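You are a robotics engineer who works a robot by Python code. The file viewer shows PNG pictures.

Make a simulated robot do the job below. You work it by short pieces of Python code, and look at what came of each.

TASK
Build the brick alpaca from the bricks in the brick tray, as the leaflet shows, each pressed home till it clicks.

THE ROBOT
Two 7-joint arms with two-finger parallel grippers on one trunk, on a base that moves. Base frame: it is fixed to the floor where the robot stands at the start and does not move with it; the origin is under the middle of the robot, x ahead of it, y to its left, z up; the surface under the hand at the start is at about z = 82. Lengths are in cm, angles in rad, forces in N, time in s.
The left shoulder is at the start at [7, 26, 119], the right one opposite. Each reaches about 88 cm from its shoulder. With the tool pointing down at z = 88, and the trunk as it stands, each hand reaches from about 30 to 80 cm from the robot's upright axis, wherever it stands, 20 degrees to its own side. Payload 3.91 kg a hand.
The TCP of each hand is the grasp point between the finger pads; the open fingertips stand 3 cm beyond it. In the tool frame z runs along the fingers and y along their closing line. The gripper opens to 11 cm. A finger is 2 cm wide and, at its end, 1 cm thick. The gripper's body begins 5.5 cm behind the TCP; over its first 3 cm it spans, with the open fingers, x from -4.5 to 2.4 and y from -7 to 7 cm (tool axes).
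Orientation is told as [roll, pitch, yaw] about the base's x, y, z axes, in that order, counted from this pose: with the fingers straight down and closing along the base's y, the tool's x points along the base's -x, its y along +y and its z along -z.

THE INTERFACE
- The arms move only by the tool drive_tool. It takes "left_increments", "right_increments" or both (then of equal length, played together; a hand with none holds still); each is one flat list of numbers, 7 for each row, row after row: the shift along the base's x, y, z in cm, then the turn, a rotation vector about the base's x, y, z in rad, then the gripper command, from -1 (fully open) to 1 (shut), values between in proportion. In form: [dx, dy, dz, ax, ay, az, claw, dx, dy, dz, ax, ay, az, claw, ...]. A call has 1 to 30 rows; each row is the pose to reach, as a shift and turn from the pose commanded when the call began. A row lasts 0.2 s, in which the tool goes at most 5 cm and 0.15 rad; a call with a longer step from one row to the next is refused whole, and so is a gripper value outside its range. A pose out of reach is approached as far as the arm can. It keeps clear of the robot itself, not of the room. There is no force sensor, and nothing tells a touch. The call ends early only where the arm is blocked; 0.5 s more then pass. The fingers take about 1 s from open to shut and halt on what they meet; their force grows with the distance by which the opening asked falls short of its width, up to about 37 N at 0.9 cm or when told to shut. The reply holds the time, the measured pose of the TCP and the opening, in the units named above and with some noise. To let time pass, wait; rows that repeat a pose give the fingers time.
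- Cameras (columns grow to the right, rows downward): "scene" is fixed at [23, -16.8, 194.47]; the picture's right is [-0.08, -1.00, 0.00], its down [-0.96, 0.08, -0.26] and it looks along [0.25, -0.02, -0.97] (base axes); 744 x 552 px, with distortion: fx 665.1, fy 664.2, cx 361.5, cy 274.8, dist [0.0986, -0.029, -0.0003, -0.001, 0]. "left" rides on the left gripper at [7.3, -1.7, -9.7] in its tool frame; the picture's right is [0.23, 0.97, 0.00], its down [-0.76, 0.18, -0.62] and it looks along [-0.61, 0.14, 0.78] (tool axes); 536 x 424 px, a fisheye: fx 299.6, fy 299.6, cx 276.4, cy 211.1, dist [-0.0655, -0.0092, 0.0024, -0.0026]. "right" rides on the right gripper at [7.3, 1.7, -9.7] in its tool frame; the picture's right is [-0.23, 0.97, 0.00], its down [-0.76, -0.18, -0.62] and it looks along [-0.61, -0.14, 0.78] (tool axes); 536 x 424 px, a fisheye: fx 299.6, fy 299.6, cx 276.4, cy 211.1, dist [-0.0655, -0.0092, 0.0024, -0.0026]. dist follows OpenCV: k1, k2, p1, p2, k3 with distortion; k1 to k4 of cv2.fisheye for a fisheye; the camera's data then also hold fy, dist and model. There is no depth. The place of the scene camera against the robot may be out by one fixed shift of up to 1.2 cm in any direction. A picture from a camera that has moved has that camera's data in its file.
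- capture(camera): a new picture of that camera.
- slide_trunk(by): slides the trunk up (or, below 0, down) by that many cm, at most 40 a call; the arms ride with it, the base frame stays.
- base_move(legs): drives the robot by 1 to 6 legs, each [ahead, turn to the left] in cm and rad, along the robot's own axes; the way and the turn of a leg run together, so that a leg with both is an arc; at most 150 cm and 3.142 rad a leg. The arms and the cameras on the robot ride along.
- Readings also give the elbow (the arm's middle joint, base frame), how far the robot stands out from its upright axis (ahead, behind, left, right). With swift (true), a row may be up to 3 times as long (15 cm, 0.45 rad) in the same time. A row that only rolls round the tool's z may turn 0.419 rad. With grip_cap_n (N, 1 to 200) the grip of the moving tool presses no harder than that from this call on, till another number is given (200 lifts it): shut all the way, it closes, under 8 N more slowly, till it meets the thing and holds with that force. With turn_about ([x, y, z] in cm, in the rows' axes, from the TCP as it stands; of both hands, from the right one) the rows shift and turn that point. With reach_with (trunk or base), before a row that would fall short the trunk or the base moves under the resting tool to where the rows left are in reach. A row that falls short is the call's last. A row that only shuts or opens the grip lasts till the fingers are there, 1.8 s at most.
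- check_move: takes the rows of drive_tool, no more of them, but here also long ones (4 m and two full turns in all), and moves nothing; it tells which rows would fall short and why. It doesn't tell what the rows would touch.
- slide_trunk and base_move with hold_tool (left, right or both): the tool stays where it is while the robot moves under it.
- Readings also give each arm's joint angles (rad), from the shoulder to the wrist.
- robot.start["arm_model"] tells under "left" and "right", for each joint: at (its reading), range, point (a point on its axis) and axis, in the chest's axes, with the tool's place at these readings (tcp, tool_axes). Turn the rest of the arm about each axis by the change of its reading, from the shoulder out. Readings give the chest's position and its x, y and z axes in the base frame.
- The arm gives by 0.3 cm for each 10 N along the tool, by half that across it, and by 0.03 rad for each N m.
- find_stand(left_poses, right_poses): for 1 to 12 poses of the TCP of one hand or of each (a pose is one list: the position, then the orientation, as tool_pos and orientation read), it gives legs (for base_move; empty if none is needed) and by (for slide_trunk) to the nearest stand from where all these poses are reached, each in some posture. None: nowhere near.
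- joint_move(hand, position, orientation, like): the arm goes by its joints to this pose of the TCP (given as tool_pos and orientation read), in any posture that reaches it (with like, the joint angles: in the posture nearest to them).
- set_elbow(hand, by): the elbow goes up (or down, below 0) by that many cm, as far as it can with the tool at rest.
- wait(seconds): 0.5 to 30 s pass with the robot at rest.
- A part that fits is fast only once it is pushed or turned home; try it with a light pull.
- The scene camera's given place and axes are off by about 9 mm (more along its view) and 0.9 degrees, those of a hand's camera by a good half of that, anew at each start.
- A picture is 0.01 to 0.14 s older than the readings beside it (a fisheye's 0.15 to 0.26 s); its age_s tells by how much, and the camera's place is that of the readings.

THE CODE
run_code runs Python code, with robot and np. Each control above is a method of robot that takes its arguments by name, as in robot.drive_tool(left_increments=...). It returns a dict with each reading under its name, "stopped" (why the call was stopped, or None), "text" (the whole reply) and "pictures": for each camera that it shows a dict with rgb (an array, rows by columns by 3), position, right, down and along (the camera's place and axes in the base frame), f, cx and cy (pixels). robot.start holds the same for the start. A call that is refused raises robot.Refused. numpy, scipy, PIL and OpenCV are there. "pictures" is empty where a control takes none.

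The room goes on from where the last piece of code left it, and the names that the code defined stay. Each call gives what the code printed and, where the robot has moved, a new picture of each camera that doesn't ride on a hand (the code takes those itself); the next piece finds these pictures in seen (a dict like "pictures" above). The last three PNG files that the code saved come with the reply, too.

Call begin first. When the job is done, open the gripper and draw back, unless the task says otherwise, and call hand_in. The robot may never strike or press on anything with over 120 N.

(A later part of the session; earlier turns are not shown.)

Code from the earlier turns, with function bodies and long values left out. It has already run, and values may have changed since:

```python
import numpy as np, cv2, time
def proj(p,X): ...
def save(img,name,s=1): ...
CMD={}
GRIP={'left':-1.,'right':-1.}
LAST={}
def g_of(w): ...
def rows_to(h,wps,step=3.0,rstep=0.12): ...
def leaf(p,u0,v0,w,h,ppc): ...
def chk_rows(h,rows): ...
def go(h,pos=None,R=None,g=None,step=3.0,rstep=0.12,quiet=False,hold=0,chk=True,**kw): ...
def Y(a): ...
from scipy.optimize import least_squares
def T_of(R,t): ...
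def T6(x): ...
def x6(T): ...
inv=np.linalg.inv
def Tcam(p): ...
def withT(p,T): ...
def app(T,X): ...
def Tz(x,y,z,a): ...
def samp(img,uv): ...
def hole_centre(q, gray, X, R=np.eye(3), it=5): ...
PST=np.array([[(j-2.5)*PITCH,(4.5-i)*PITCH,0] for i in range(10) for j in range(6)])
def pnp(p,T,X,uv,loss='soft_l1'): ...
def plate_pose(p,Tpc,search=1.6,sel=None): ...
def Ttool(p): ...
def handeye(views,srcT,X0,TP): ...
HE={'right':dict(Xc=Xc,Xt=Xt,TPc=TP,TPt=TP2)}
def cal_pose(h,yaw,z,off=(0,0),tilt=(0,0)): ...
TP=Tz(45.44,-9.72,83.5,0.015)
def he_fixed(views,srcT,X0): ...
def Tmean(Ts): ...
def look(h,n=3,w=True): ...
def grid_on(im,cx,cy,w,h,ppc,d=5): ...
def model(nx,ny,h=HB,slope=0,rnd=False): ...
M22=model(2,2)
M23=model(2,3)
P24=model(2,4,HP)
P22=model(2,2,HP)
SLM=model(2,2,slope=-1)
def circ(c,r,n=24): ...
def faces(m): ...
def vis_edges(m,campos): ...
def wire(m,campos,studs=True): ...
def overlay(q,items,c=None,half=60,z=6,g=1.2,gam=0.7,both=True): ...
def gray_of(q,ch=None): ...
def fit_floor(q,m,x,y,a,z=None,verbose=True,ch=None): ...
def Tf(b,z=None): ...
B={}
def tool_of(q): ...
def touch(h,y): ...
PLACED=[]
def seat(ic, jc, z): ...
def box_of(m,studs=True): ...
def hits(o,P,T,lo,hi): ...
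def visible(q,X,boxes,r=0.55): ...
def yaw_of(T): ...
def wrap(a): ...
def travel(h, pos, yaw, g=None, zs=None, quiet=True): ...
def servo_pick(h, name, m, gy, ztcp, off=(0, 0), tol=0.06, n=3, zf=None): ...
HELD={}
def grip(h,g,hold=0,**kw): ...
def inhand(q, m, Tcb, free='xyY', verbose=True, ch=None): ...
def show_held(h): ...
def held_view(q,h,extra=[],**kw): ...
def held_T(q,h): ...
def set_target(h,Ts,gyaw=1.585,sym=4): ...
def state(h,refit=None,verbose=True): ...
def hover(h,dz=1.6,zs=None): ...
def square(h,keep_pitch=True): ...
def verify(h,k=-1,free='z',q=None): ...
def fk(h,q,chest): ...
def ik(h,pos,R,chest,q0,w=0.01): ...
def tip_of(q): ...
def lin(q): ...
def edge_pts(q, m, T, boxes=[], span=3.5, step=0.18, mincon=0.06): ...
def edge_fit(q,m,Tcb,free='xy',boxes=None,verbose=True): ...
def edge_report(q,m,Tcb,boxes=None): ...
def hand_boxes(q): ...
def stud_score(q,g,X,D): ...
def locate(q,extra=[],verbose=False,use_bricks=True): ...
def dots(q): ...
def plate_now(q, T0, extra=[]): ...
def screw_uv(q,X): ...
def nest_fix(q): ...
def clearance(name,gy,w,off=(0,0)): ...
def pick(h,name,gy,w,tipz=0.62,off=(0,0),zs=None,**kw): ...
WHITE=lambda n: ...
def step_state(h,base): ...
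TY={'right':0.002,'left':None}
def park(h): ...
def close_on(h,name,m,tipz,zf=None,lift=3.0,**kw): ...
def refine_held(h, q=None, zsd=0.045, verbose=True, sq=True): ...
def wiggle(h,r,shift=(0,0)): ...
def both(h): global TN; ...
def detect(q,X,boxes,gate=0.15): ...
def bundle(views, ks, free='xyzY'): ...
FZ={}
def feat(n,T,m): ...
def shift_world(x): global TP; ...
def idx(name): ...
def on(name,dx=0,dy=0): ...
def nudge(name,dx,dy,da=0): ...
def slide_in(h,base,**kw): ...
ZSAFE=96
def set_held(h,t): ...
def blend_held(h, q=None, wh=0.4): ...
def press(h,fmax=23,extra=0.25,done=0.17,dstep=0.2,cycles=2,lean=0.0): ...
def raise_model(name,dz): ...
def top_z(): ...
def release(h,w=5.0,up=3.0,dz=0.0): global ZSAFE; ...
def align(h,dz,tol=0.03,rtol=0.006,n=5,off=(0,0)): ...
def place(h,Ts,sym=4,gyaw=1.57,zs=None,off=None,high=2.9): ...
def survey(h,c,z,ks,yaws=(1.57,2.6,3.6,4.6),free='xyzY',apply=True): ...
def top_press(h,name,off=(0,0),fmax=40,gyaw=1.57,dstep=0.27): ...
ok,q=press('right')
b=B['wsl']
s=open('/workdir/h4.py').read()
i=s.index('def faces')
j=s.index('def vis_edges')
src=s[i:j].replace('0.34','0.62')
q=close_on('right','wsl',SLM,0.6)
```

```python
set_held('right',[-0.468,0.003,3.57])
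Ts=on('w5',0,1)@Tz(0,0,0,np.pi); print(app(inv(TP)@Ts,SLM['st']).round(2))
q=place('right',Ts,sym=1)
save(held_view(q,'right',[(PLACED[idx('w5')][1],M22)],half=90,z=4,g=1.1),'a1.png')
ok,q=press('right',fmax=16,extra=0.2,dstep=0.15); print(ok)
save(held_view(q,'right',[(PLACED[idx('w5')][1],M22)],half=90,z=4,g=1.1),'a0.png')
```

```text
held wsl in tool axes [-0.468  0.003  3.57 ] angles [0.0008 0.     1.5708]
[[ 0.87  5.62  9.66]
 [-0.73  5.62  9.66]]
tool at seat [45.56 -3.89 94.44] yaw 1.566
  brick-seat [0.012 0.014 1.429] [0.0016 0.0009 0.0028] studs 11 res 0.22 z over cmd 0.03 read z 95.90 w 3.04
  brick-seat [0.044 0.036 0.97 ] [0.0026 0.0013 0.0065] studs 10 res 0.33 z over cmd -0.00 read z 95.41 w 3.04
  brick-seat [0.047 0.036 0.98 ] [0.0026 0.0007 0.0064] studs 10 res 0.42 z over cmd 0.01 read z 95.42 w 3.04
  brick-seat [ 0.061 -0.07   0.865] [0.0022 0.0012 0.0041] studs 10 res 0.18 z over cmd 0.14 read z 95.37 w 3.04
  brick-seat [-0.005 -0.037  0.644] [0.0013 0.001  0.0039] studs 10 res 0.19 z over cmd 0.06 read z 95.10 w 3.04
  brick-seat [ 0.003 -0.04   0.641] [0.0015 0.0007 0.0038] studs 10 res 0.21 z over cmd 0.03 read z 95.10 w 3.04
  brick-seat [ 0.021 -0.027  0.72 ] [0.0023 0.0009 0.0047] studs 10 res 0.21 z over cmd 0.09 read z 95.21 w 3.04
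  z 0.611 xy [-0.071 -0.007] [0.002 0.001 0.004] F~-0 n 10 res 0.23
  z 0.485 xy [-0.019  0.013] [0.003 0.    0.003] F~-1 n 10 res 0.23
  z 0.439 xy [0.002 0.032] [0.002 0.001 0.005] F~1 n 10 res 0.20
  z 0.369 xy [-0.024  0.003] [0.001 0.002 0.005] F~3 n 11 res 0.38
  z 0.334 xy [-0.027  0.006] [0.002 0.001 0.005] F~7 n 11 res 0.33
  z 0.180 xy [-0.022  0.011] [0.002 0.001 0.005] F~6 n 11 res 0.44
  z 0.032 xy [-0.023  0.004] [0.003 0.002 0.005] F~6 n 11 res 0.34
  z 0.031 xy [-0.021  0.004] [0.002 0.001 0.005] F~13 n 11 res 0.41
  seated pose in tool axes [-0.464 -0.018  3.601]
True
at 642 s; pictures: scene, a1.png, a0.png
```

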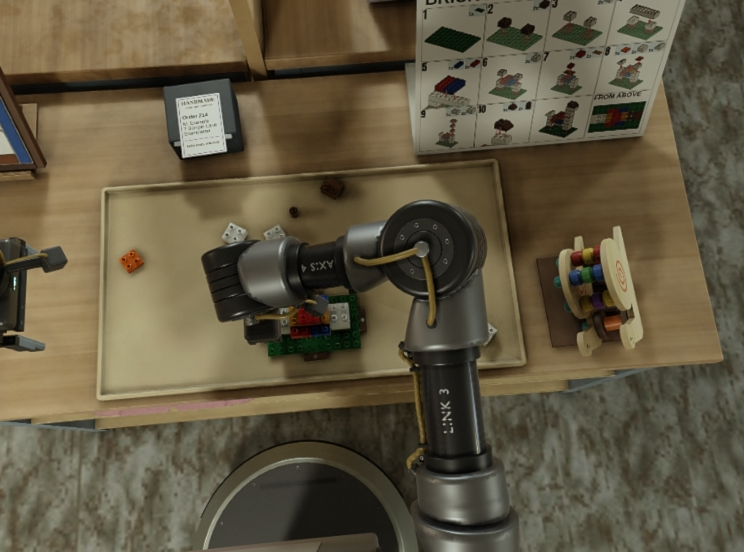

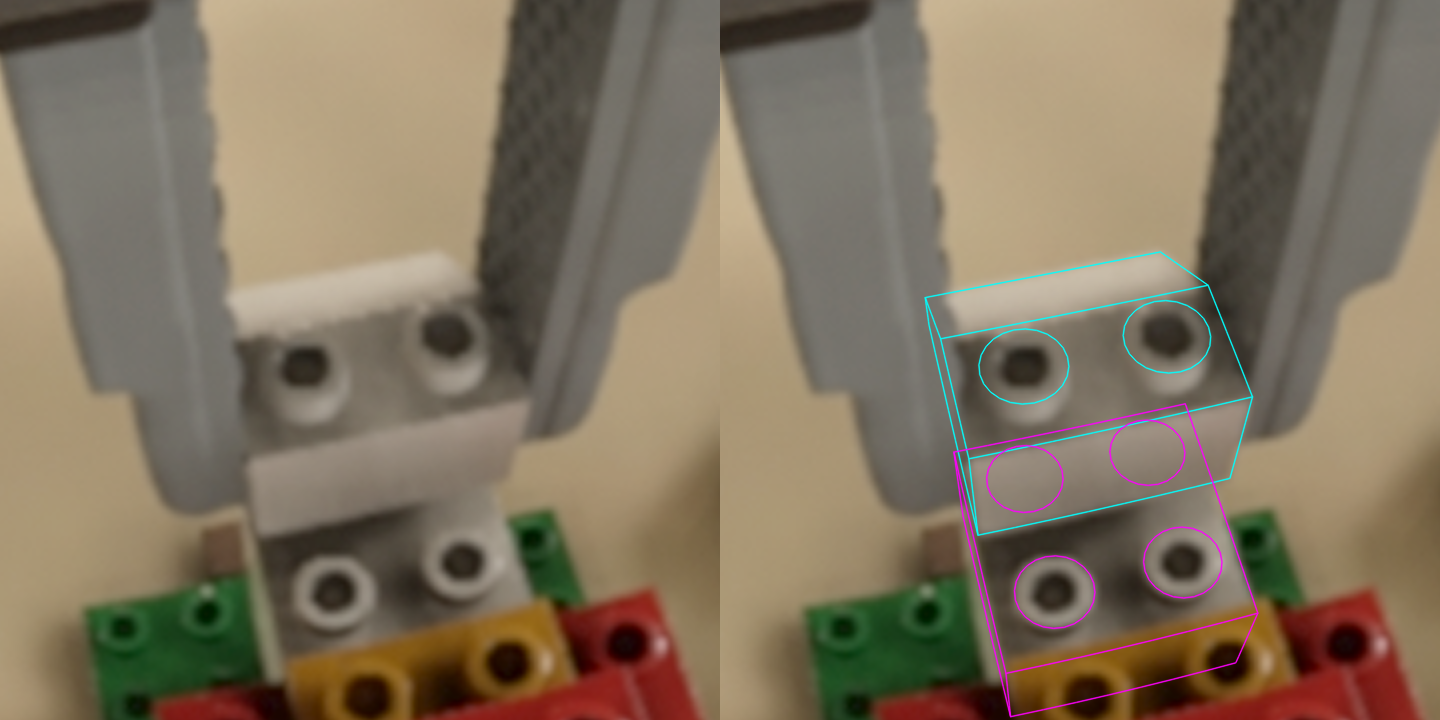

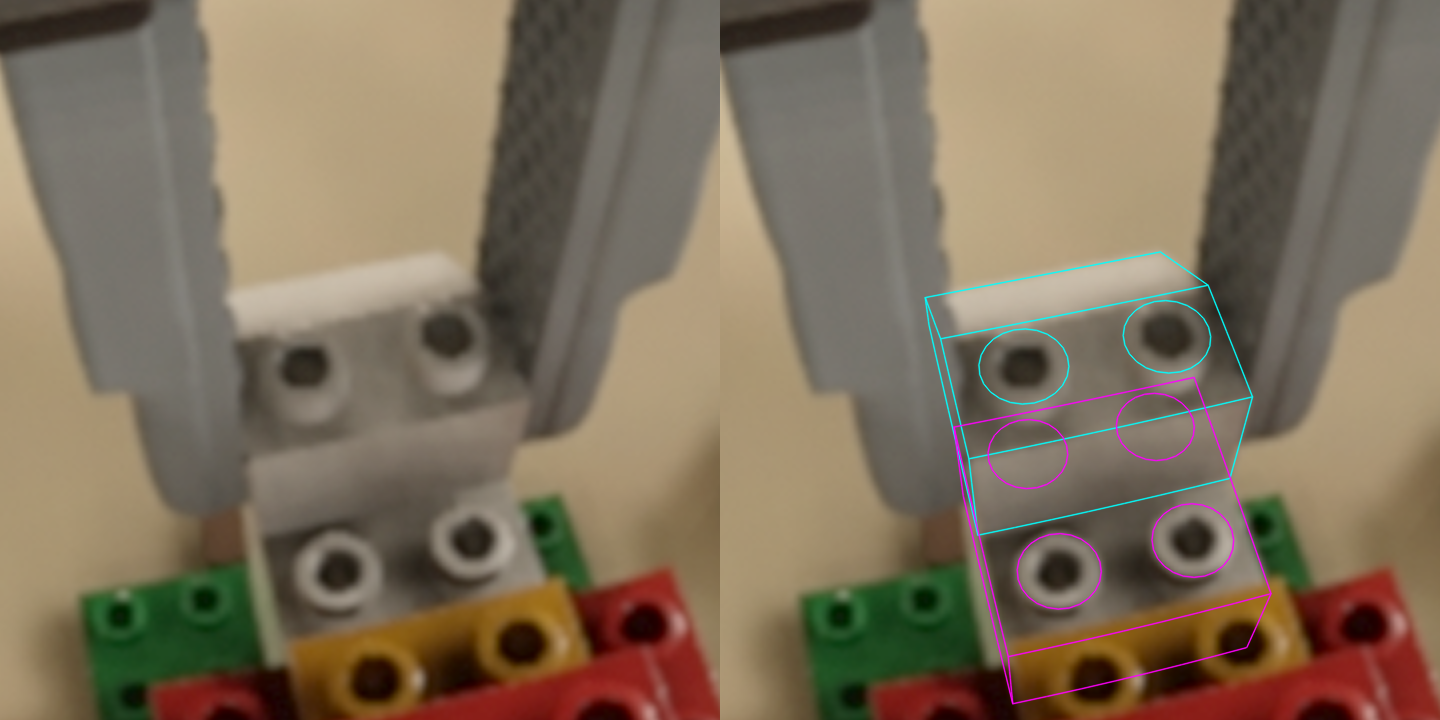

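```python
release('right',w=4.8); verify('right',-1,'z'); park('right')
print([clearance('w1',gy,4.8) for gy in (np.pi/2,np.pi)])
TY['left']=-0.032
q=pick('left','w1',np.pi/2,4.8); blend_held('left',q)
q=place('left',on('w4',0,0),off=(0,-0.15),high=1.7)
save(dots(q),'a1.png')
ok,q=press('left'); print(ok)
save(held_view(q,'left',[(PLACED[idx('w4')][1],M22)],half=90,z=4,g=1.1),'a0.png')
```

```text
check wsl studs 13 in hand: n 2 res 0.25 change [-0.    0.    0.03  0.   -0.    0.  ]
[[(3.56, 'w2'), (5.45, 'w3')], [(1.8, 'w2'), (3.5, 'w3')]]
clearance [(3.56, 'w2'), (5.45, 'w3')]
fit x 62.89 y 3.04 yaw -0.568 score 0.68 n 4/4 res 0.010 scale 1.007
  err [-0.01  0.3  -0.45] [-0.002  0.004  0.006]
fit x 62.88 y 3.00 yaw -0.566 score 0.66 n 4/4 res 0.009 scale 1.009
  err [-0.06 -0.07  0.09] [ 0.002 -0.004  0.003]
TCP z 86.12 (aim 86.13)
fit x 62.87 y 3.05 yaw -0.556 score 0.69 n 4/4 res 0.009 scale 1.002
width 3.05 TCP z 86.19
fit x 62.81 y 3.00 yaw -0.559 score 0.69 n 4/4 res 0.015 scale 0.998
held w1 in tool axes [ 0.019 -0.04   3.612] angles [ 0.0035 -0.0018 -1.5607]
edges [ 0.038 -0.035  3.59 ] holes z 3.682 pick z 3.612 | at z: edges [ 0.024 -0.033  3.613] holes [ 0.022 -0.035  3.613]
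held w1 in tool axes [ 0.024 -0.032  3.613] angles [ 0.0035  0.     -1.5708]
tool at seat [ 45.48 -14.59  94.49] yaw 1.566
  brick-seat [-0.085 -0.145  1.674] [0.0058 0.0026 0.0032] studs 16 res 0.17 z over cmd -0.03 read z 96.12 w 3.05
  brick-seat [ 0.022 -0.179  1.673] [0.0071 0.0012 0.0006] studs 18 res 0.30 z over cmd -0.04 read z 96.14 w 3.05
  brick-seat [-0.046 -0.212  1.759] [-0.0029  0.0045  0.0029] studs 16 res 0.19 z over cmd 0.03 read z 96.19 w 3.05
  brick-seat [-0.099 -0.149  0.87 ] [-0.0021  0.0039 -0.0001] studs 16 res 0.25 z over cmd 0.04 read z 95.31 w 3.05
  brick-seat [-0.082 -0.142  0.875] [-0.0021  0.003   0.0003] studs 17 res 0.26 z over cmd 0.05 read z 95.31 w 3.05
  brick-seat [-0.064 -0.05   0.738] [-0.0036  0.0028  0.0005] studs 15 res 0.17 z over cmd 0.05 read z 95.15 w 3.05
  brick-seat [-0.033 -0.091  0.73 ] [-0.0022  0.0039  0.0024] studs 17 res 0.20 z over cmd 0.08 read z 95.12 w 3.05
  brick-seat [ 0.009 -0.038  0.685] [-0.004   0.004   0.0026] studs 15 res 0.15 z over cmd 0.06 read z 95.05 w 3.05
  brick-seat [ 0.01  -0.039  0.686] [-0.0036  0.0044  0.0031] studs 14 res 0.13 z over cmd 0.06 read z 95.05 w 3.05
  brick-seat [0.02  0.059 0.644] [-0.0048  0.0008 -0.0003] studs 17 res 0.30 z over cmd 0.02 read z 95.03 w 3.05
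  brick-seat [0.024 0.057 0.645] [-0.0048  0.0014  0.0008] studs 17 res 0.31 z over cmd 0.00 read z 95.03 w 3.05
  z 0.522 xy [0.064 0.022] [-0.004  0.005  0.002] F~-0 n 16 res 0.22
  z 0.407 xy [-0.003 -0.026] [-0.003  0.005  0.002] F~-1 n 16 res 0.25
  z 0.352 xy [0.017 0.003] [-0.001  0.004 -0.   ] F~1 n 18 res 0.28
  z 0.327 xy [0.007 0.004] [-0.002  0.003 -0.004] F~4 n 17 res 0.26
  z 0.262 xy [0.002 0.043] [-0.006  0.001 -0.004] F~9 n 17 res 0.22
  z 0.090 xy [-0.027  0.017] [-0.004 -0.     0.002] F~9 n 17 res 0.42
  z -0.004 xy [-0.033  0.025] [-0.003  0.     0.002] F~15 n 16 res 0.37
  z -0.020 xy [-0.002  0.023] [-0.004  0.001 -0.005] F~22 n 17 res 0.19
  seated pose in tool axes [ 0.047 -0.035  3.592]
True
at 682 s; pictures: scene, a1.png, a0.png
```

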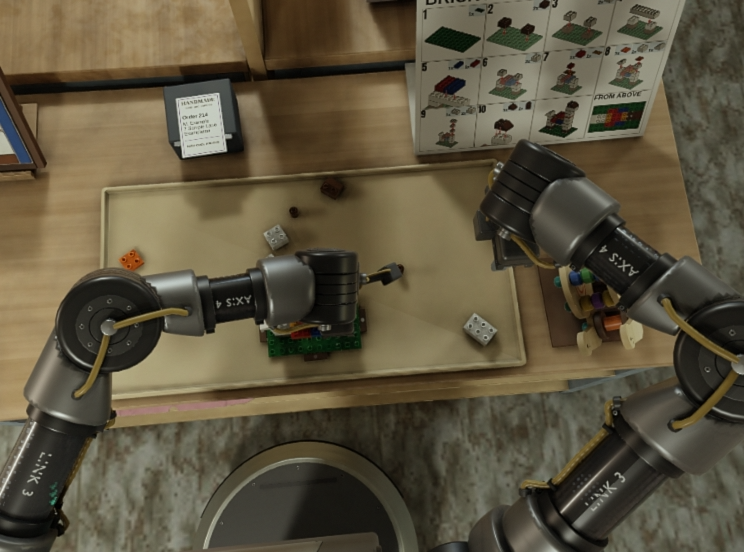

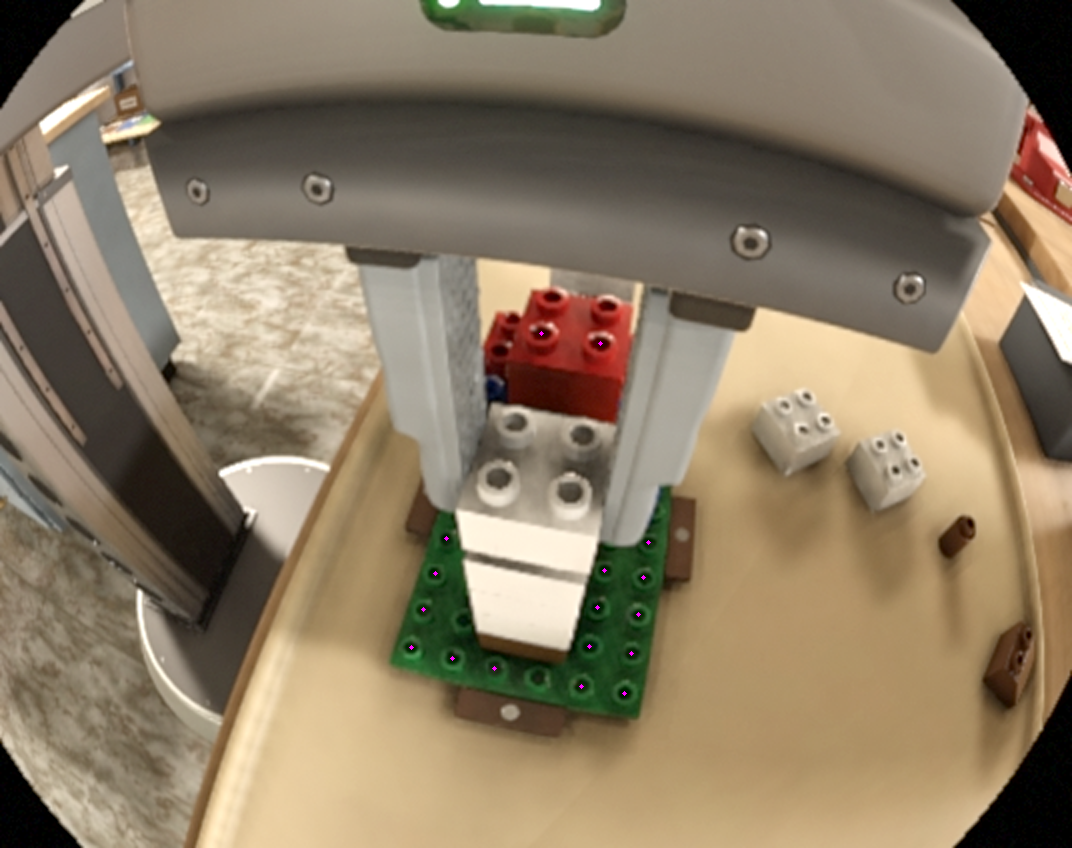

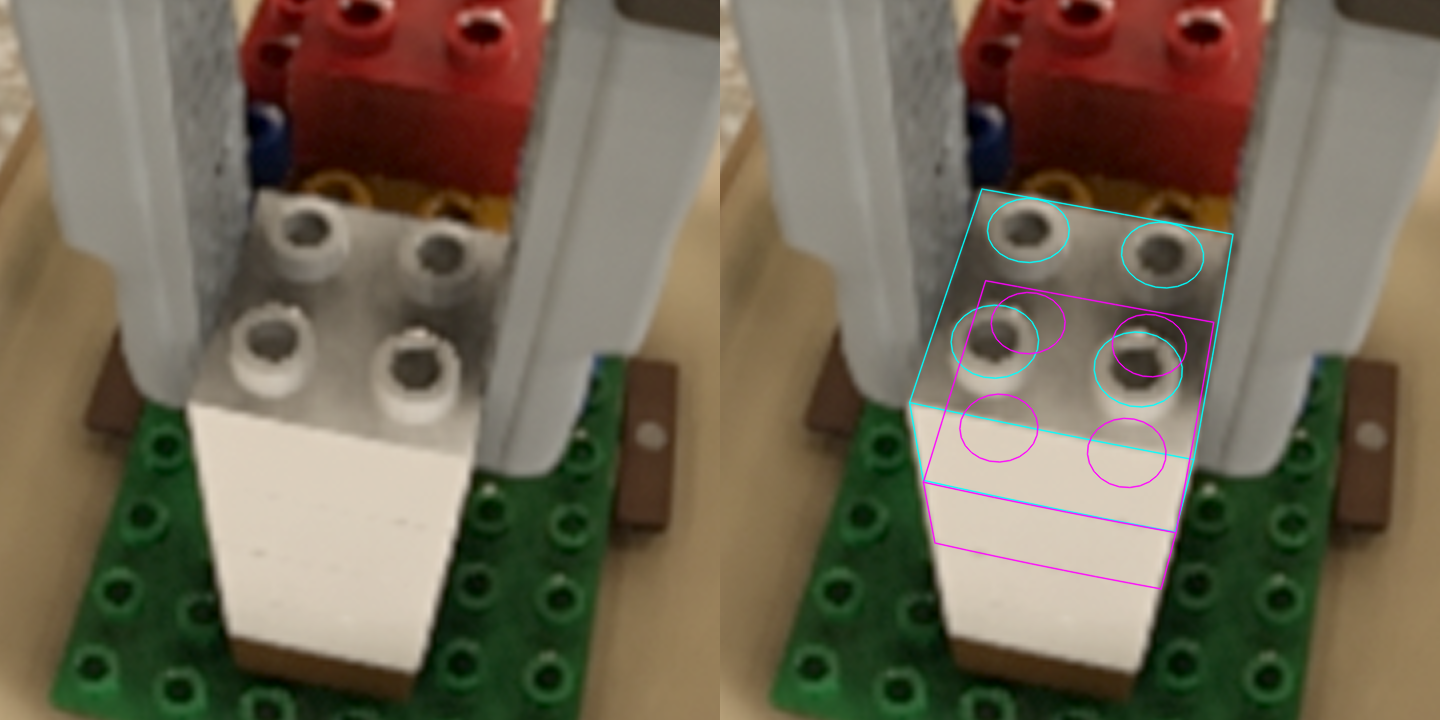

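```python
release('left',w=4.8,up=4.5)
Q2,d=survey('left',(45.5,-11),100.5,[idx('yel'),idx('r22'),idx('wsl'),idx('w1')],free='xyz'); shift_world([d[0]*0.5,d[1]*0.5,d[5]])
save(np.hstack([overlay(Q2[k],[PLACED[idx(n)][1:] for n in ('yel','r22','wsl','w1')],c=app(TP,[0,0,8])[0],half=130,z=3,g=1.1,both=False) for k in (0,2)]),'a1.png')
print([clearance('ora',gy,4.4) for gy in (np.pi/2,np.pi)])
q=pick('left','ora',np.pi/2,4.4,tipz=0.17); blend_held('left',q); edge_report(q,P22,HELD['left']['Tcb'])
save(held_view(q,'left',half=64,z=5,g=1.1),'a0.png')
```

```text
yel xyz [ 0.036 -0.032  0.009] obs [0, 2, 2, 2]
r22 xyz [ 0.035 -0.016  0.082] obs [4, 4, 4, 4]
wsl xyz [-0.038  0.033  0.031] obs [2, 2, 2, 2]
w1 xyz [ 0.038 -0.004  0.042] obs [4, 4, 4, 4]
res 0.19 plate obs [15, 15, 14, 6]
  plate against the readings [-0.04  -0.094 -0.04  -0.002 -0.004  0.006]
  plate against the readings [-0.023 -0.108 -0.036 -0.003 -0.004  0.007]
  plate against the readings [ 0.005  0.032 -0.108 -0.002 -0.009  0.006]
  plate against the readings [-0.006  0.002 -0.055  0.002 -0.01   0.007]
plate shift [-0.016 -0.042 -0.06  -0.001 -0.007  0.007]
[[(0.48, 'rim'), (19.44, 'w3')], [(-0.19, 'rim'), (19.19, 'w3')]]
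clearance [(0.48, 'rim'), (19.44, 'w3')]
fit x 59.82 y 21.27 yaw 0.582 score 0.61 n 4/4 res 0.005 scale 0.995
  err [ 0.08 -0.01 -1.28] [-0.002  0.002 -0.   ]
fit x 59.79 y 21.30 yaw 0.585 score 0.60 n 4/4 res 0.008 scale 1.007
  err [-0.    0.07 -0.1 ] [-0.003  0.001  0.003]
TCP z 85.75 (aim 85.68)
fit x 59.78 y 21.32 yaw 0.586 score 0.62 n 4/4 res 0.014 scale 1.008
width 3.06 TCP z 85.69
fit x 59.70 y 21.33 yaw 0.593 score 0.63 n 4/4 res 0.018 scale 1.012
held ora in tool axes [-0.086 -0.035  3.181] angles [-0.0007  0.0016 -1.5594]
edges [-0.082 -0.023  3.186] holes z 3.001 pick z 3.181 | at z: edges [-0.064 -0.026  3.156] holes [-0.065 -0.045  3.156]
held ora in tool axes [-0.064 -0.033  3.156] angles [-0.0007  0.     -1.5708]
  edge at [-0.1  1.6  0.6] n 1 outward px -0.65 sd 0.00 first/last -0.65 -0.65
  edge at [ 1.6 -1.3  0.6] n 1 outward px -0.50 sd 0.00 first/last -0.50 -0.50
  edge at [ 0.  -1.6  0.6] n 16 outward px -0.33 sd 0.15 first/last -0.42 -0.33
  edge at [-1.6 -1.3  0.6] n 1 outward px 0.52 sd 0.00 first/last 0.52 0.52
  edge at [ 1.6 -1.6  0.3] n 2 outward px -0.67 sd 0.03 first/last -0.67 -0.67
  edge at [ 0.  -1.6  0. ] n 16 outward px -0.07 sd 0.14 first/last -0.20 -0.04
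  edge at [-1.6 -1.6  0.3] n 2 outward px 0.25 sd 0.02 first/last 0.25 0.25
at 708 s; pictures: scene, a1.png, a0.png
```

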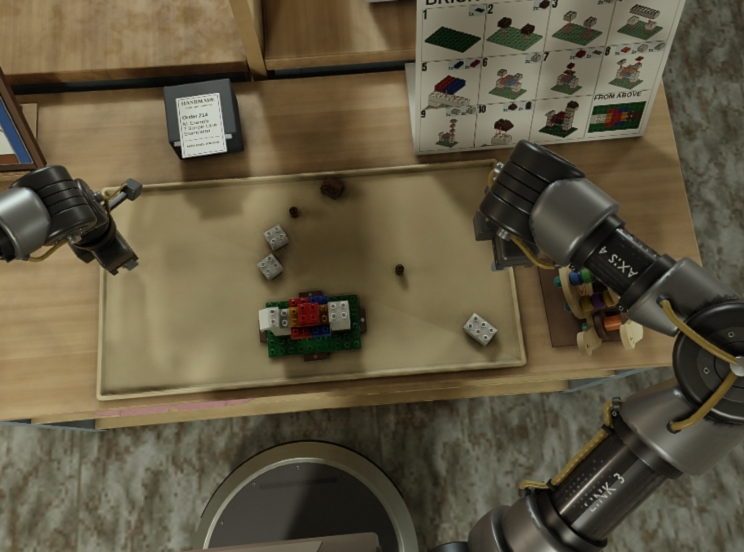

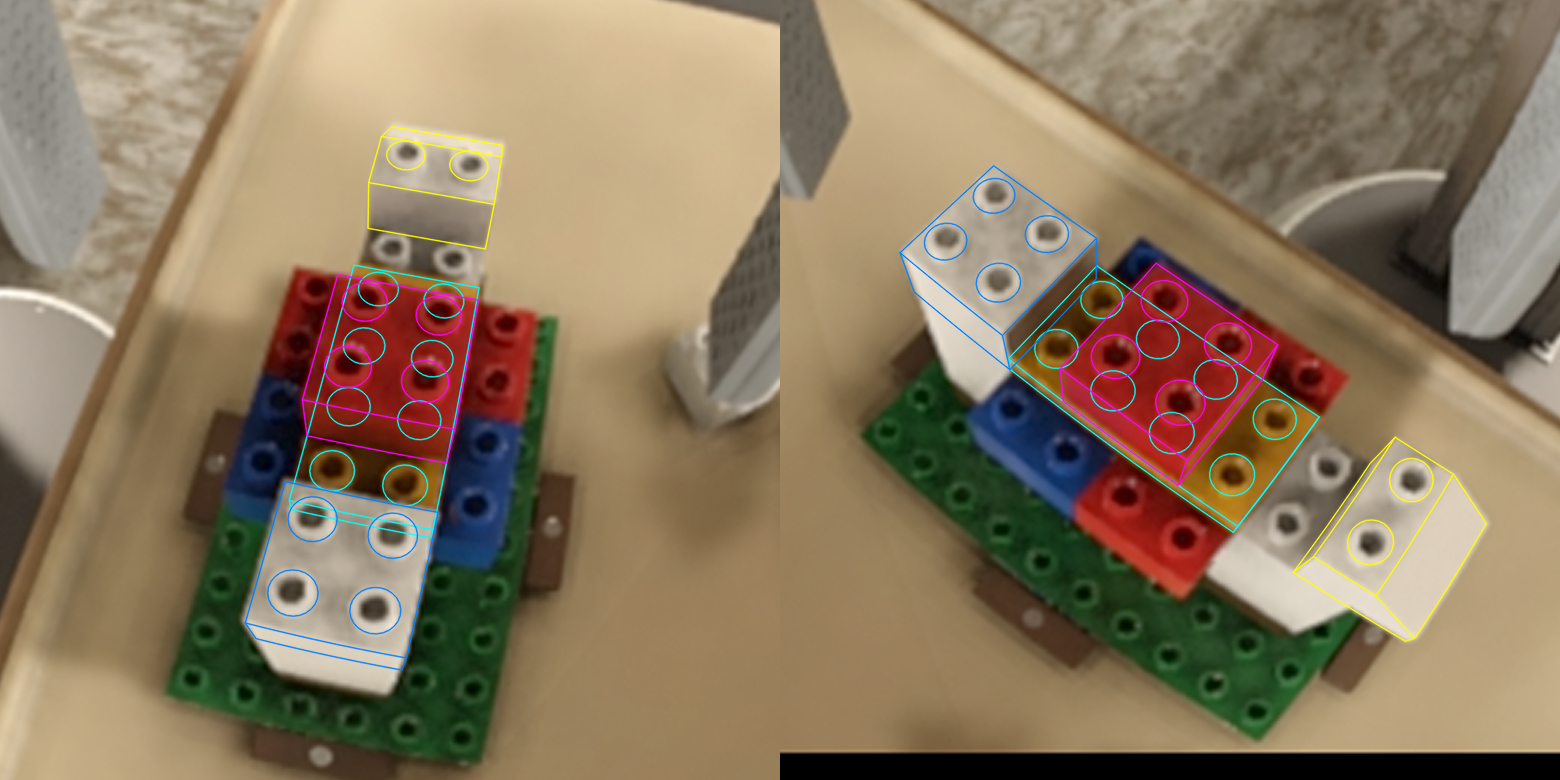

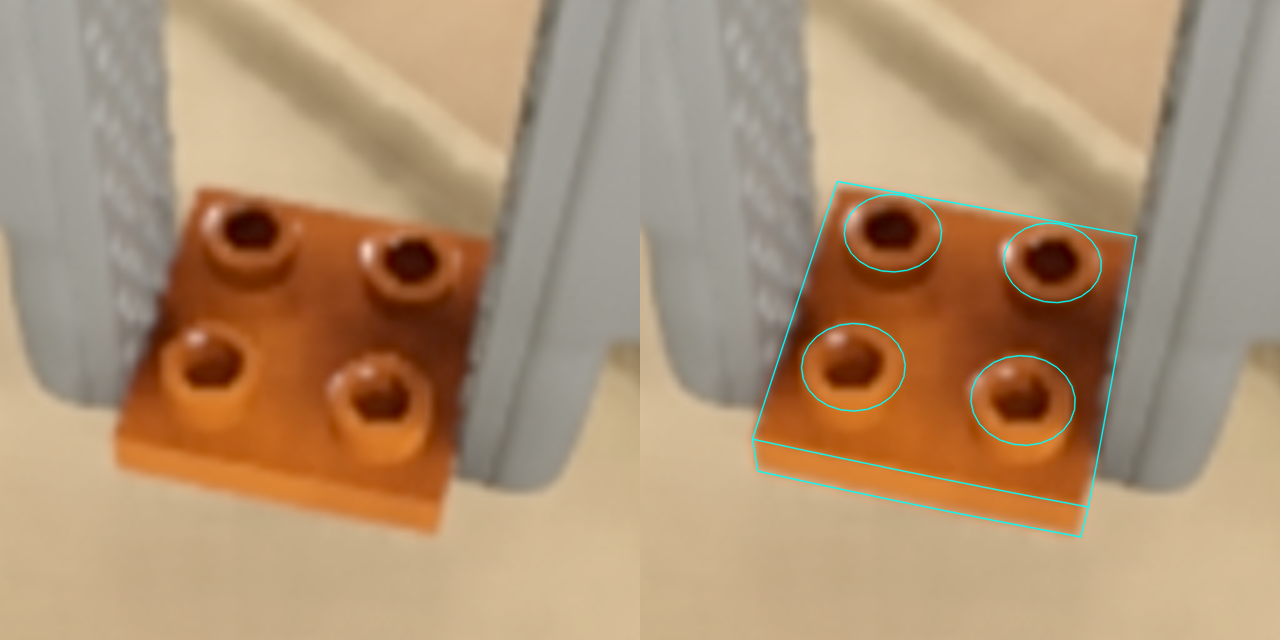

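```python
src = r'''
EDG=[]
def locate(q,extra=[],verbose=False,use_bricks=True):
    q0=q; X=np.vstack([app(TP,PST)]+[feat(n,T,m) for n,T,m in PLACED]); g=gray_of(q); Xt=HE[q['hand']]['Xt']; Tt0=tool_of(q0); lin(q0)
    def boxes(q,skip=None): return [(T,)+box_of(m,n not in COVERED()) for n,T,m in PLACED if n!=skip]+hand_boxes(q)+[(Tcam(q)@Tcb,)+box_of(m) for Tcb,m in extra]
    bx=[(T,)+box_of(m) for n,T,m in PLACED]
    V=X[visible(q,X,boxes(q),0.5)]
    if len(V)<4: print('only',len(V),'studs in view'); q=dict(q0); q['n']=0; return q
    d=np.arange(-0.36,0.361,0.06); D=np.array([[i,j,k] for i in d for j in d for k in (-0.12,0,0.12)])
    sc=stud_score(q,g,V,D); q=withT(q0,T_of(np.eye(3),-D[sc.argmax()])@Tcam(q0)); x0=x6(inv(Tt0)@tool_of(q)); EP=np.zeros((0,3)); Eu=np.zeros((0,2)); En=Eu; Ew=np.zeros(0)
    for k in range(4 if EDG else 3):
        A=[];uv=[]
        for P in X[visible(q,X,boxes(q),0.46)]:
            Xc,con=hole_centre(q,g,P,it=4)
            if Xc is None or con<0.2 or np.linalg.norm(Xc-P)>(0.16,0.12,0.1,0.1)[k]: continue
            A.append(P); uv.append(proj(q,Xc)[0])
        A=np.array(A); uv=np.array(uv)
        if len(A)<4: print('only',len(A),'studs seen'); q=dict(q0); q['n']=0; return q
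        if k>0 and EDG:
            L=[]
            for name in EDG:
                n_,T,m=PLACED[idx(name)]; E=edge_pts(q,m,T,[(Tb,lo+0.04,hi-0.04) for Tb,lo,hi in boxes(q,name)],span=3.0); cnt=np.bincount([e[3] for e in E]) if E else []
                L+=[(app(T,e[0])[0],e[1],e[2],e[5]/np.sqrt(cnt[e[3]])/0.15) for e in E if cnt[e[3]]>=4 and e[0][2]>0.05 and abs(e[4])<2]
            if L: EP,Eu,En,Ew=[np.array(z) for z in zip(*L)]
        wt=np.ones(len(A)); we=np.ones(len(Ew))
        for j in range(3):
            def f(x):
                c=withT(q,Tt0@T6(x)@Xt); r=[((proj(c,A)-uv)*wt[:,None]).ravel()/0.25,x[:3]/0.15,x[3:5]/0.003,[x[5]/0.012]]
                if len(Ew): r.append(((proj(c,EP)-Eu)*En).sum(1)*Ew*we)
                return np.concatenate(r)
            x0=least_squares(f,x0).x; q=withT(q0,Tt0@T6(x0)@Xt); r=np.linalg.norm(proj(q,A)-uv,axis=1); wt=1/np.sqrt(1+(r/0.5)**2)
            if len(Ew): we=1/np.sqrt(1+(((proj(q,EP)-Eu)*En).sum(1)/0.7)**2)
    q['n']=len(A); q['res']=(proj(q,A)-uv).std(); q['A']=np.vstack([A,EP]); q['shift']=x0; q['ne']=len(Ew)
    if len(Ew): q['eres']=((proj(q,EP)-Eu)*En).sum(1).std()
    if verbose: print('studs',len(A),'res %.2f'%q['res'],'edge pts',len(Ew),round(q.get('eres',0),2),'shift',x0.round(3))
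    return q
def COVERED(): return ('br1','br2','w6','w7','long','w4')+tuple(n for n in ('w1','ora','w2','w3') if n!=PLACED[-1][0])
'''
open('/workdir/h5.py','a').write(src); exec(src)
set_held('left',[-0.074,-0.033,3.172])
EDG[:]=[]
set_target('left',on('w1',0,0),1.57,4); hover('left',1.4); align('left',0.95,tol=0.08,n=2)
H=HELD['left']; q0=look('left',4)
for E in ([],['w1'],['w1','w4']):
    EDG[:]=E; c=locate(q0,[(H['Tcb'],H['m'])],True); print(E,(held_T(c,'left')[:3,3]-H['T'][:3,3]).round(3))
save(dots(c),'a1.png'); save(held_view(c,'left',[(PLACED[idx('w1')][1],M22)],half=64,z=5,g=1.0),'a0.png')
```

```text
held ora in tool axes [-0.074 -0.033  3.172] angles [-0.0007  0.     -1.5708]
tool at seat [ 45.54 -14.73  95.97] yaw 1.573
  brick-seat [ 0.029 -0.049  1.506] [-0.0062  0.001   0.0032] studs 18 res 0.23 z over cmd 0.11 read z 97.38 w 3.06
  brick-seat [-0.008 -0.055  1.004] [-0.0034  0.0019  0.0045] studs 19 res 0.29 z over cmd 0.11 read z 96.85 w 3.06
studs 18 res 0.22 edge pts 0 0 shift [ 0.054 -0.193 -0.105 -0.004  0.002  0.   ]
[] [-0.003 -0.056  0.995]
studs 18 res 0.23 edge pts 34 0.1 shift [ 0.118 -0.229 -0.128 -0.006 -0.002 -0.003]
['w1'] [ 0.026 -0.108  1.018]
studs 18 res 0.23 edge pts 50 0.25 shift [ 0.115 -0.221 -0.124 -0.006 -0.002 -0.002]
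['w1', 'w4'] [ 0.019 -0.105  1.014]
at 716 s; pictures: scene, a1.png, a0.png
```

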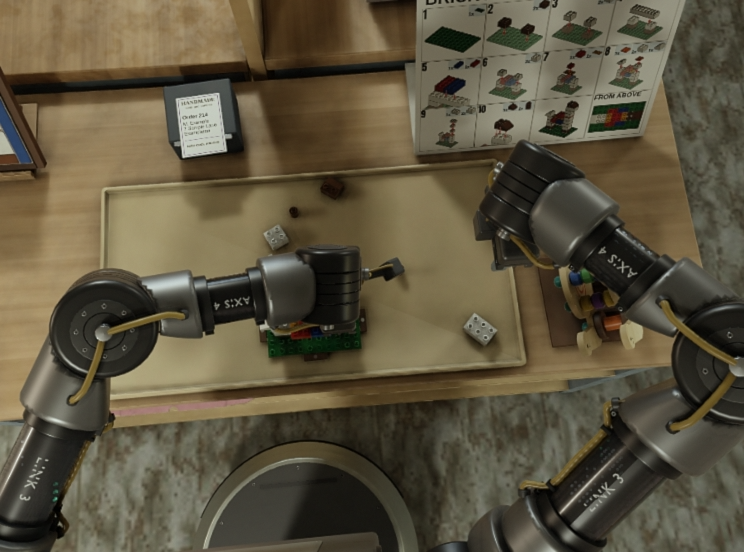

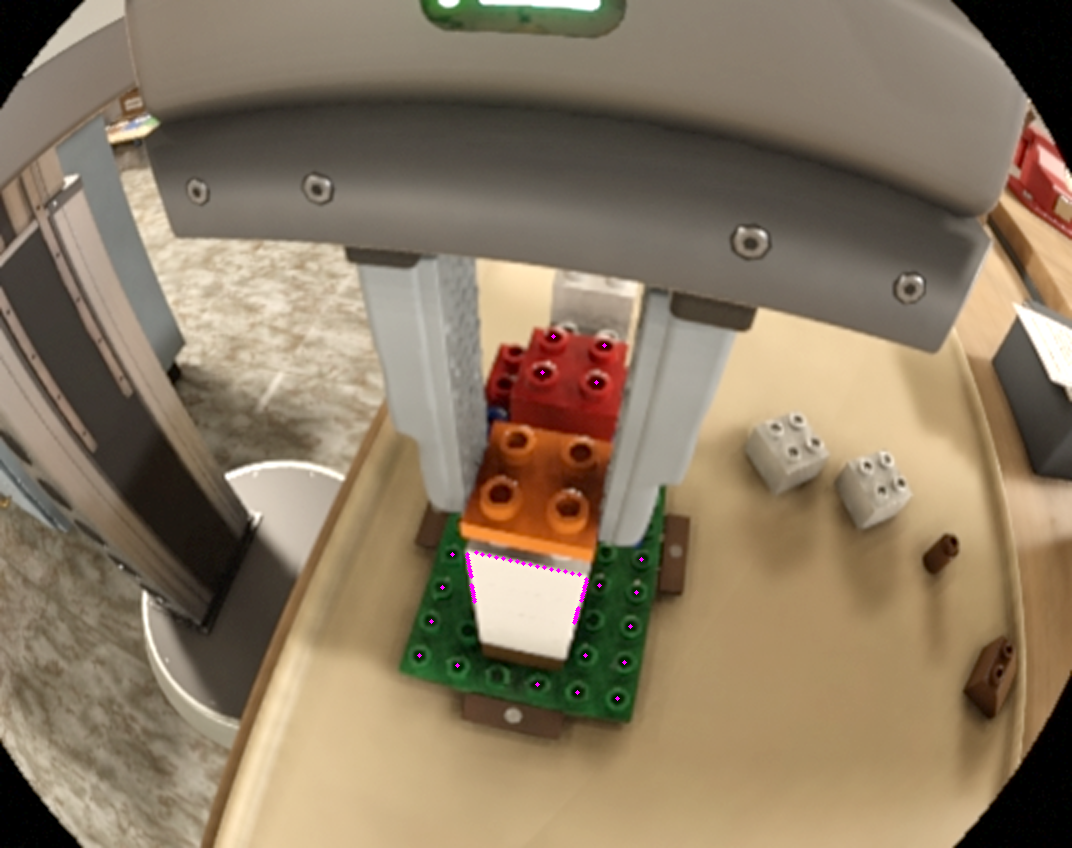

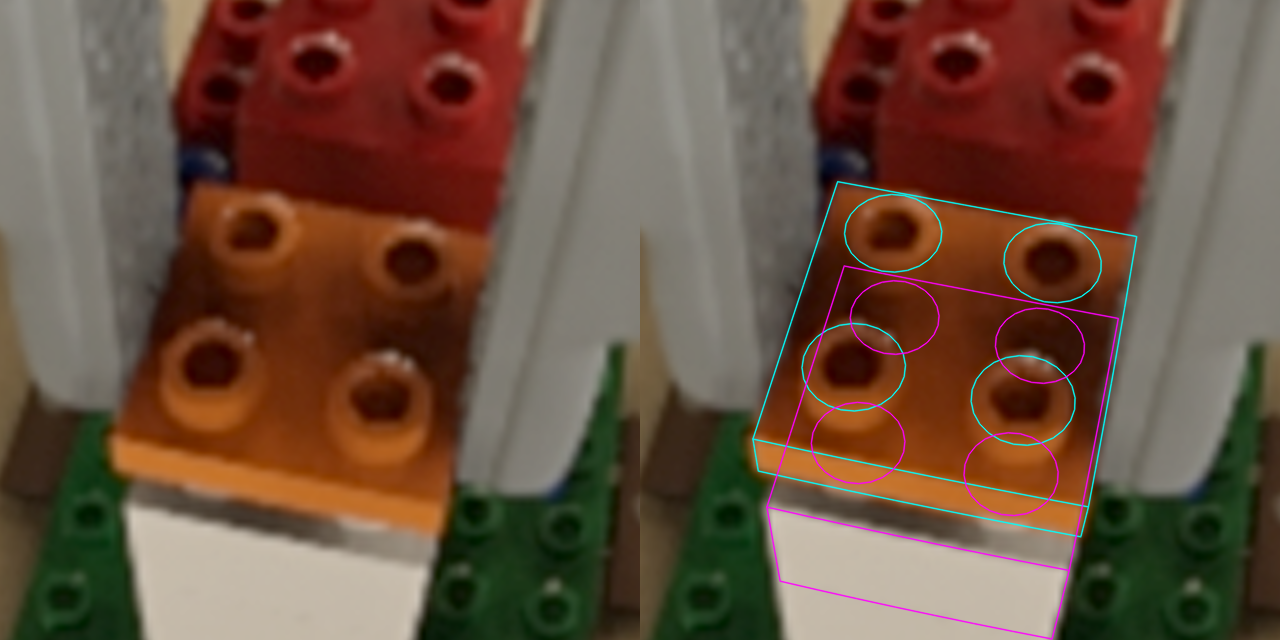

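```python
raise_model('w1',0.04); FZ['w1']-=0.04; raise_model('r22',0.04); FZ['r22']-=0.04
EDG[:]=['w1']; set_target('left',on('w1',0,0),1.57,4)
align('left',0.68,tol=0.035,n=7)
ok,q=press('left'); print(ok)
save(held_view(q,'left',[(PLACED[idx('w1')][1],M22)],half=64,z=5,g=1.0),'a0.png')
```

```text
tool at seat [ 45.54 -14.73  96.01] yaw 1.573
  brick-seat [ 0.028 -0.092  0.976] [-0.0011  0.0035  0.0058] studs 19 res 0.32 z over cmd 0.12 read z 96.86 w 3.06
  brick-seat [-0.017 -0.013  0.701] [-0.0014  0.0039 -0.0009] studs 19 res 0.26 z over cmd 0.09 read z 96.56 w 3.06
  z 0.558 xy [ 0.008 -0.059] [-0.002  0.004 -0.003] F~-1 n 20 res 0.32
  z 0.443 xy [0.038 0.007] [-0.002  0.005 -0.001] F~-1 n 20 res 0.24
  z 0.375 xy [0.016 0.001] [-0.003  0.002 -0.   ] F~0 n 20 res 0.30
  z 0.365 xy [ 0.02  -0.001] [-0.003  0.002 -0.001] F~3 n 19 res 0.38
  z 0.334 xy [0.021 0.001] [-0.005  0.003  0.   ] F~9 n 18 res 0.35
  z 0.287 xy [0.017 0.004] [-0.005  0.002 -0.   ] F~14 n 17 res 0.23
  z 0.032 xy [0.021 0.007] [-0.006  0.004  0.   ] F~12 n 16 res 0.20
  z 0.023 xy [0.016 0.015] [-0.006  0.004  0.001] F~20 n 17 res 0.17
  seated pose in tool axes [-0.059 -0.017  3.195]
True
at 726 s; pictures: scene, a0.png
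```

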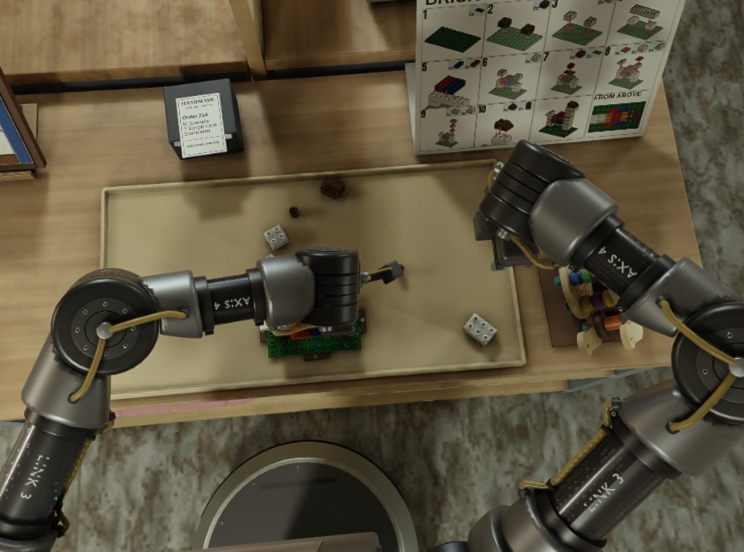

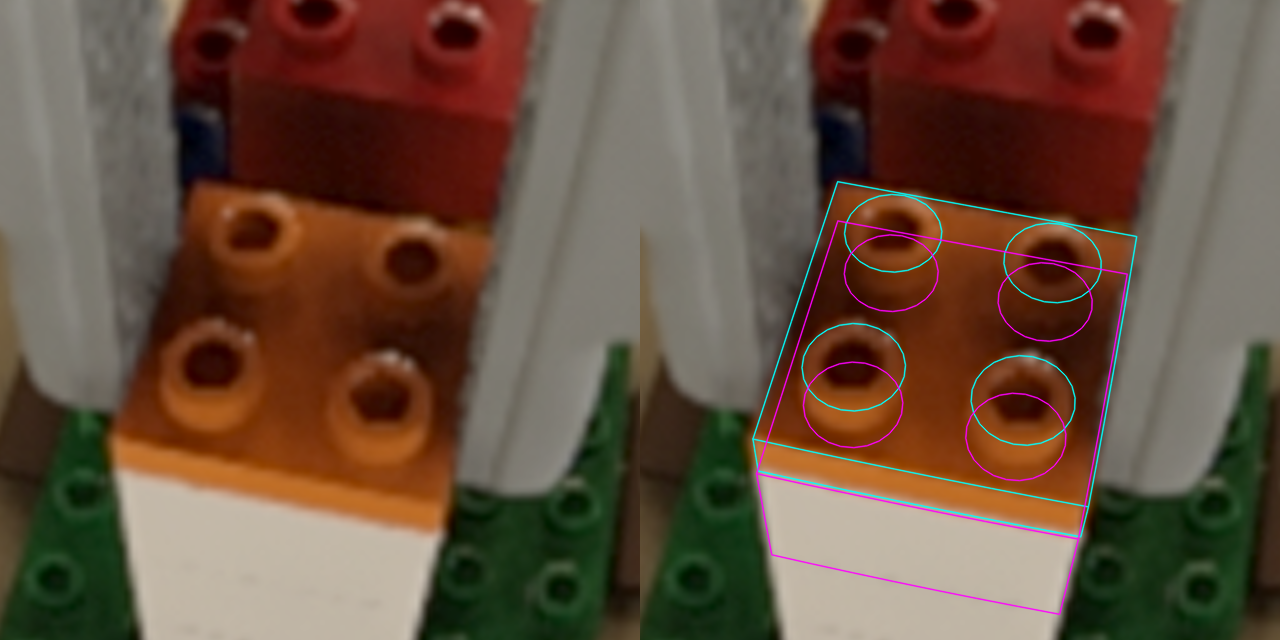

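```python
release('left',w=4.6,up=3.5,dz=0.01); verify('left',-1,'xyz')
src = r'''
def hand_pts(h,w):
    P=[]
    def box(lo,hi):
        g=[np.linspace(a,b,max(2,int((b-a)/0.7)+2)) for a,b in zip(lo,hi)]; P.append(np.array(np.meshgrid(*g)).reshape(3,-1).T)
    box([-4.5,-7.2,-8.5],[2.4,7.2,-5.5]); box([-5.5,-7.5,-20],[5,7.5,-8.5]); c=HE[h]['Xt'][:3,3]; box(c-[2.2,2.2,4],c+[2.2,2.2,1.5])
    for s in (-1,1):
        a,b=sorted([s*w/2,s*(w/2+1.6)]); box([-1.1,a,-5.5],[1.1,b,3.05])
    return np.vstack(P)
def model_clear(h,pos,R,w):
    P=app(T_of(R,pos),hand_pts(h,w)); out=[]
    for n,T,m in PLACED:
        lo,hi=box_of(m); hi=hi+[0,0,0.1]; L=app(inv(T),P); out.append((round(float(np.linalg.norm(np.maximum(np.maximum(lo-L,L-hi),0),axis=1).min()),2),n))
    return min(out)
def options(h,name,w,off=(0,0),gys=(0,np.pi/2,np.pi,3*np.pi/2)):
    b=B[name]; c=app(Tf(b),[off[0],off[1],0])[0]
    for gy in gys: print(name,'yaw %.2f'%(b[2]+gy),clearance(name,gy,w,off),'model',model_clear(h,[c[0],c[1],86.1],Y(b[2]+gy),w))
'''
open('/workdir/h5.py','a').write(src); exec(src)
options('left','w3',4.8); options('left','w2',4.8); print(ZSAFE,top_z())
```

```text
check ora studs 21 in hand: n 4 res 0.15 change [ 0.001  0.052 -0.03   0.     0.     0.   ]
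w3 yaw 0.60 [(1.13, 'w2'), (2.06, 'plate')] model (0.55, 'r22')
w3 yaw 2.17 [(1.36, 'w2'), (1.39, 'plate')] model (0.66, 'wsl')
w3 yaw 3.74 [(1.13, 'w2'), (2.06, 'plate')] model (1.91, 'wsl')
w3 yaw 5.31 [(1.36, 'w2'), (1.39, 'plate')] model (1.13, 'red')
w2 yaw 0.48 [(1.17, 'e1'), (1.36, 'w3')] model (4.65, 'red')
w2 yaw 2.05 [(1.12, 'w3'), (3.06, 'e1')] model (5.3, 'red')
w2 yaw 3.62 [(1.17, 'e1'), (1.36, 'w3')] model (6.49, 'wsl')
w2 yaw 5.19 [(1.12, 'w3'), (3.06, 'e1')] model (5.54, 'red')
99.44500000000002 93.94500000000002
at 729 s; pictures: scene
```

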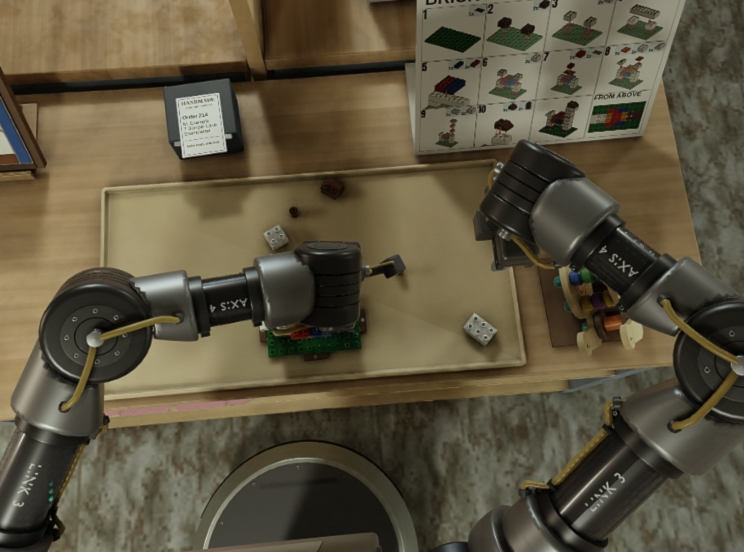

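```python
EDG[:]=['ora','w1']
q=pick('left','w3',np.pi,4.8); blend_held('left',q)
q=place('left',on('ora',0,0)); print(q['ne'],q.get('eres'))
save(dots(q),'a1.png')
ok,q=press('left'); print(ok)
save(held_view(q,'left',[(PLACED[idx('ora')][1],P22)],half=64,z=5,g=1.0),'a0.png')
```

```text
clearance [(1.13, 'w2'), (2.06, 'plate')]
fit x 56.30 y -3.06 yaw 0.591 score 0.54 n 4/4 res 0.006 scale 1.007
  err [ 0.12 -0.03 -0.53] [ 0.     0.    -0.011]
fit x 56.44 y -3.01 yaw 0.606 score 0.51 n 4/4 res 0.011 scale 1.000
  err [0.05 0.18 0.14] [-0.001  0.     0.012]
fit x 56.35 y -3.09 yaw 0.611 score 0.50 n 4/4 res 0.018 scale 1.014
  err [-0.03 -0.15 -0.08] [-0.001 -0.     0.008]
TCP z 86.11 (aim 86.13)
fit x 56.39 y -3.08 yaw 0.597 score 0.46 n 4/4 res 0.009 scale 1.001
width 3.07 TCP z 86.09
fit x 56.39 y -3.13 yaw 0.608 score 0.48 n 4/4 res 0.031 scale 1.027
held w3 in tool axes [-0.061  0.016  3.558] angles [-0.001   0.0007  3.1405]
edges [-0.078 -0.021  3.572] holes z 3.472 pick z 3.558 | at z: edges [-0.064 -0.023  3.55 ] holes [-0.041  0.011  3.55 ]
held w3 in tool axes [-0.06  -0.026  3.55 ] angles [0.     0.0007 3.1416]
tool at seat [ 45.55 -14.71  97.03] yaw 1.573
left hand would fall short: row 23 (row 23: the arm would meet the robot's body; short by 0.8 cm and 0.105 rad; another posture of the arm reaches the last pose; with reach_with the robot looks for a place from which the rows are in reach)
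Traceback (most recent call last):
  File "code82", line 4, in <module>
    q=place('left',on('ora',0,0)); print(q['ne'],q.get('eres'))
RuntimeError: not in reach; nothing moved
at 743 s; pictures: scene
```

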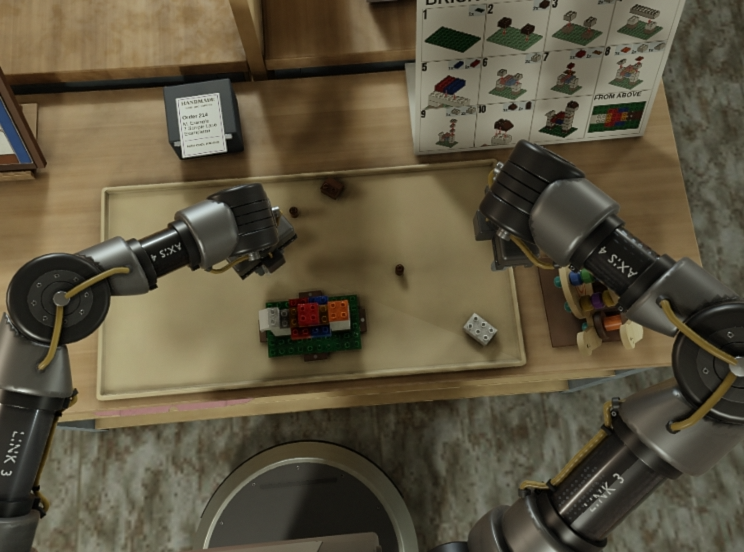

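```python
print(LAST['r']['text'])
H=HELD['left']; p0=CMD['left'][0]; tg=H['Tt'][:3,3]
def test(h,W): print(chk_rows(h,rows_to(h,[(p,Y(y),GRIP[h]) for p,y in W],2.5,0.12))[:330])
up=[p0[0],p0[1],99.5]
test('left',[(up,3.74),(up,2.6),(up,1.573),([tg[0],tg[1],99.5],1.573),(tg,1.573)])
test('left',[(up,3.74),([50,-5,99.5],2.6),([46,-8,99.5],1.573),([tg[0],tg[1],99.5],1.573),(tg,1.573)])
```

```text
t: 743.0
left_tool_pos: [56.35, -3.28, 88.98]
left_orientation: [-0.001, -0.001, -2.531]
left_width: 3.07
left_joint angles: [1.744, -0.199, -2.051, 1.133, -1.168, 0.367, 0.405]
left_elbow: [43.27, 15.69, 122.68]
right_tool_pos: [50.18, -37.95, 108.19]
right_orientation: [0.0, -0.006, 1.572]
right_width: 4.86
right_joint angles: [2.375, 0.747, -2.306, 1.805, -1.309, 0.517, 0.911]
right_elbow: [28.65, -50.0, 137.47]
trunk travel left (down, up): [-69.0, 25.0]
robot x, y, heading: [-0.18, -0.16, 0.005]
stands out: [63.8, 28.4, 32.7, 58.4]
chest position: [0.06, -0.15, 117.77]
chest axes: [[1.0, 0.0, -0.0001], [0.0, 1.0, 0.0002], [0.0001, -0.0002, 1.0]]
left hand would fall short: row 28 (row 28: the arm would meet the robot's body; short by 0.6 cm and 0.0 rad; another posture of the arm reaches the last pose; with reach_with the robot looks for a place from which the rows are in reach)
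left hand would fall short: row 26 (row 26: the arm would meet the robot's body; short by 1.0 cm and 0.0 rad; another posture of the arm reaches the last pose; with reach_with the robot looks for a place from which the rows are in reach)
at 743 s; pictures: scene
```

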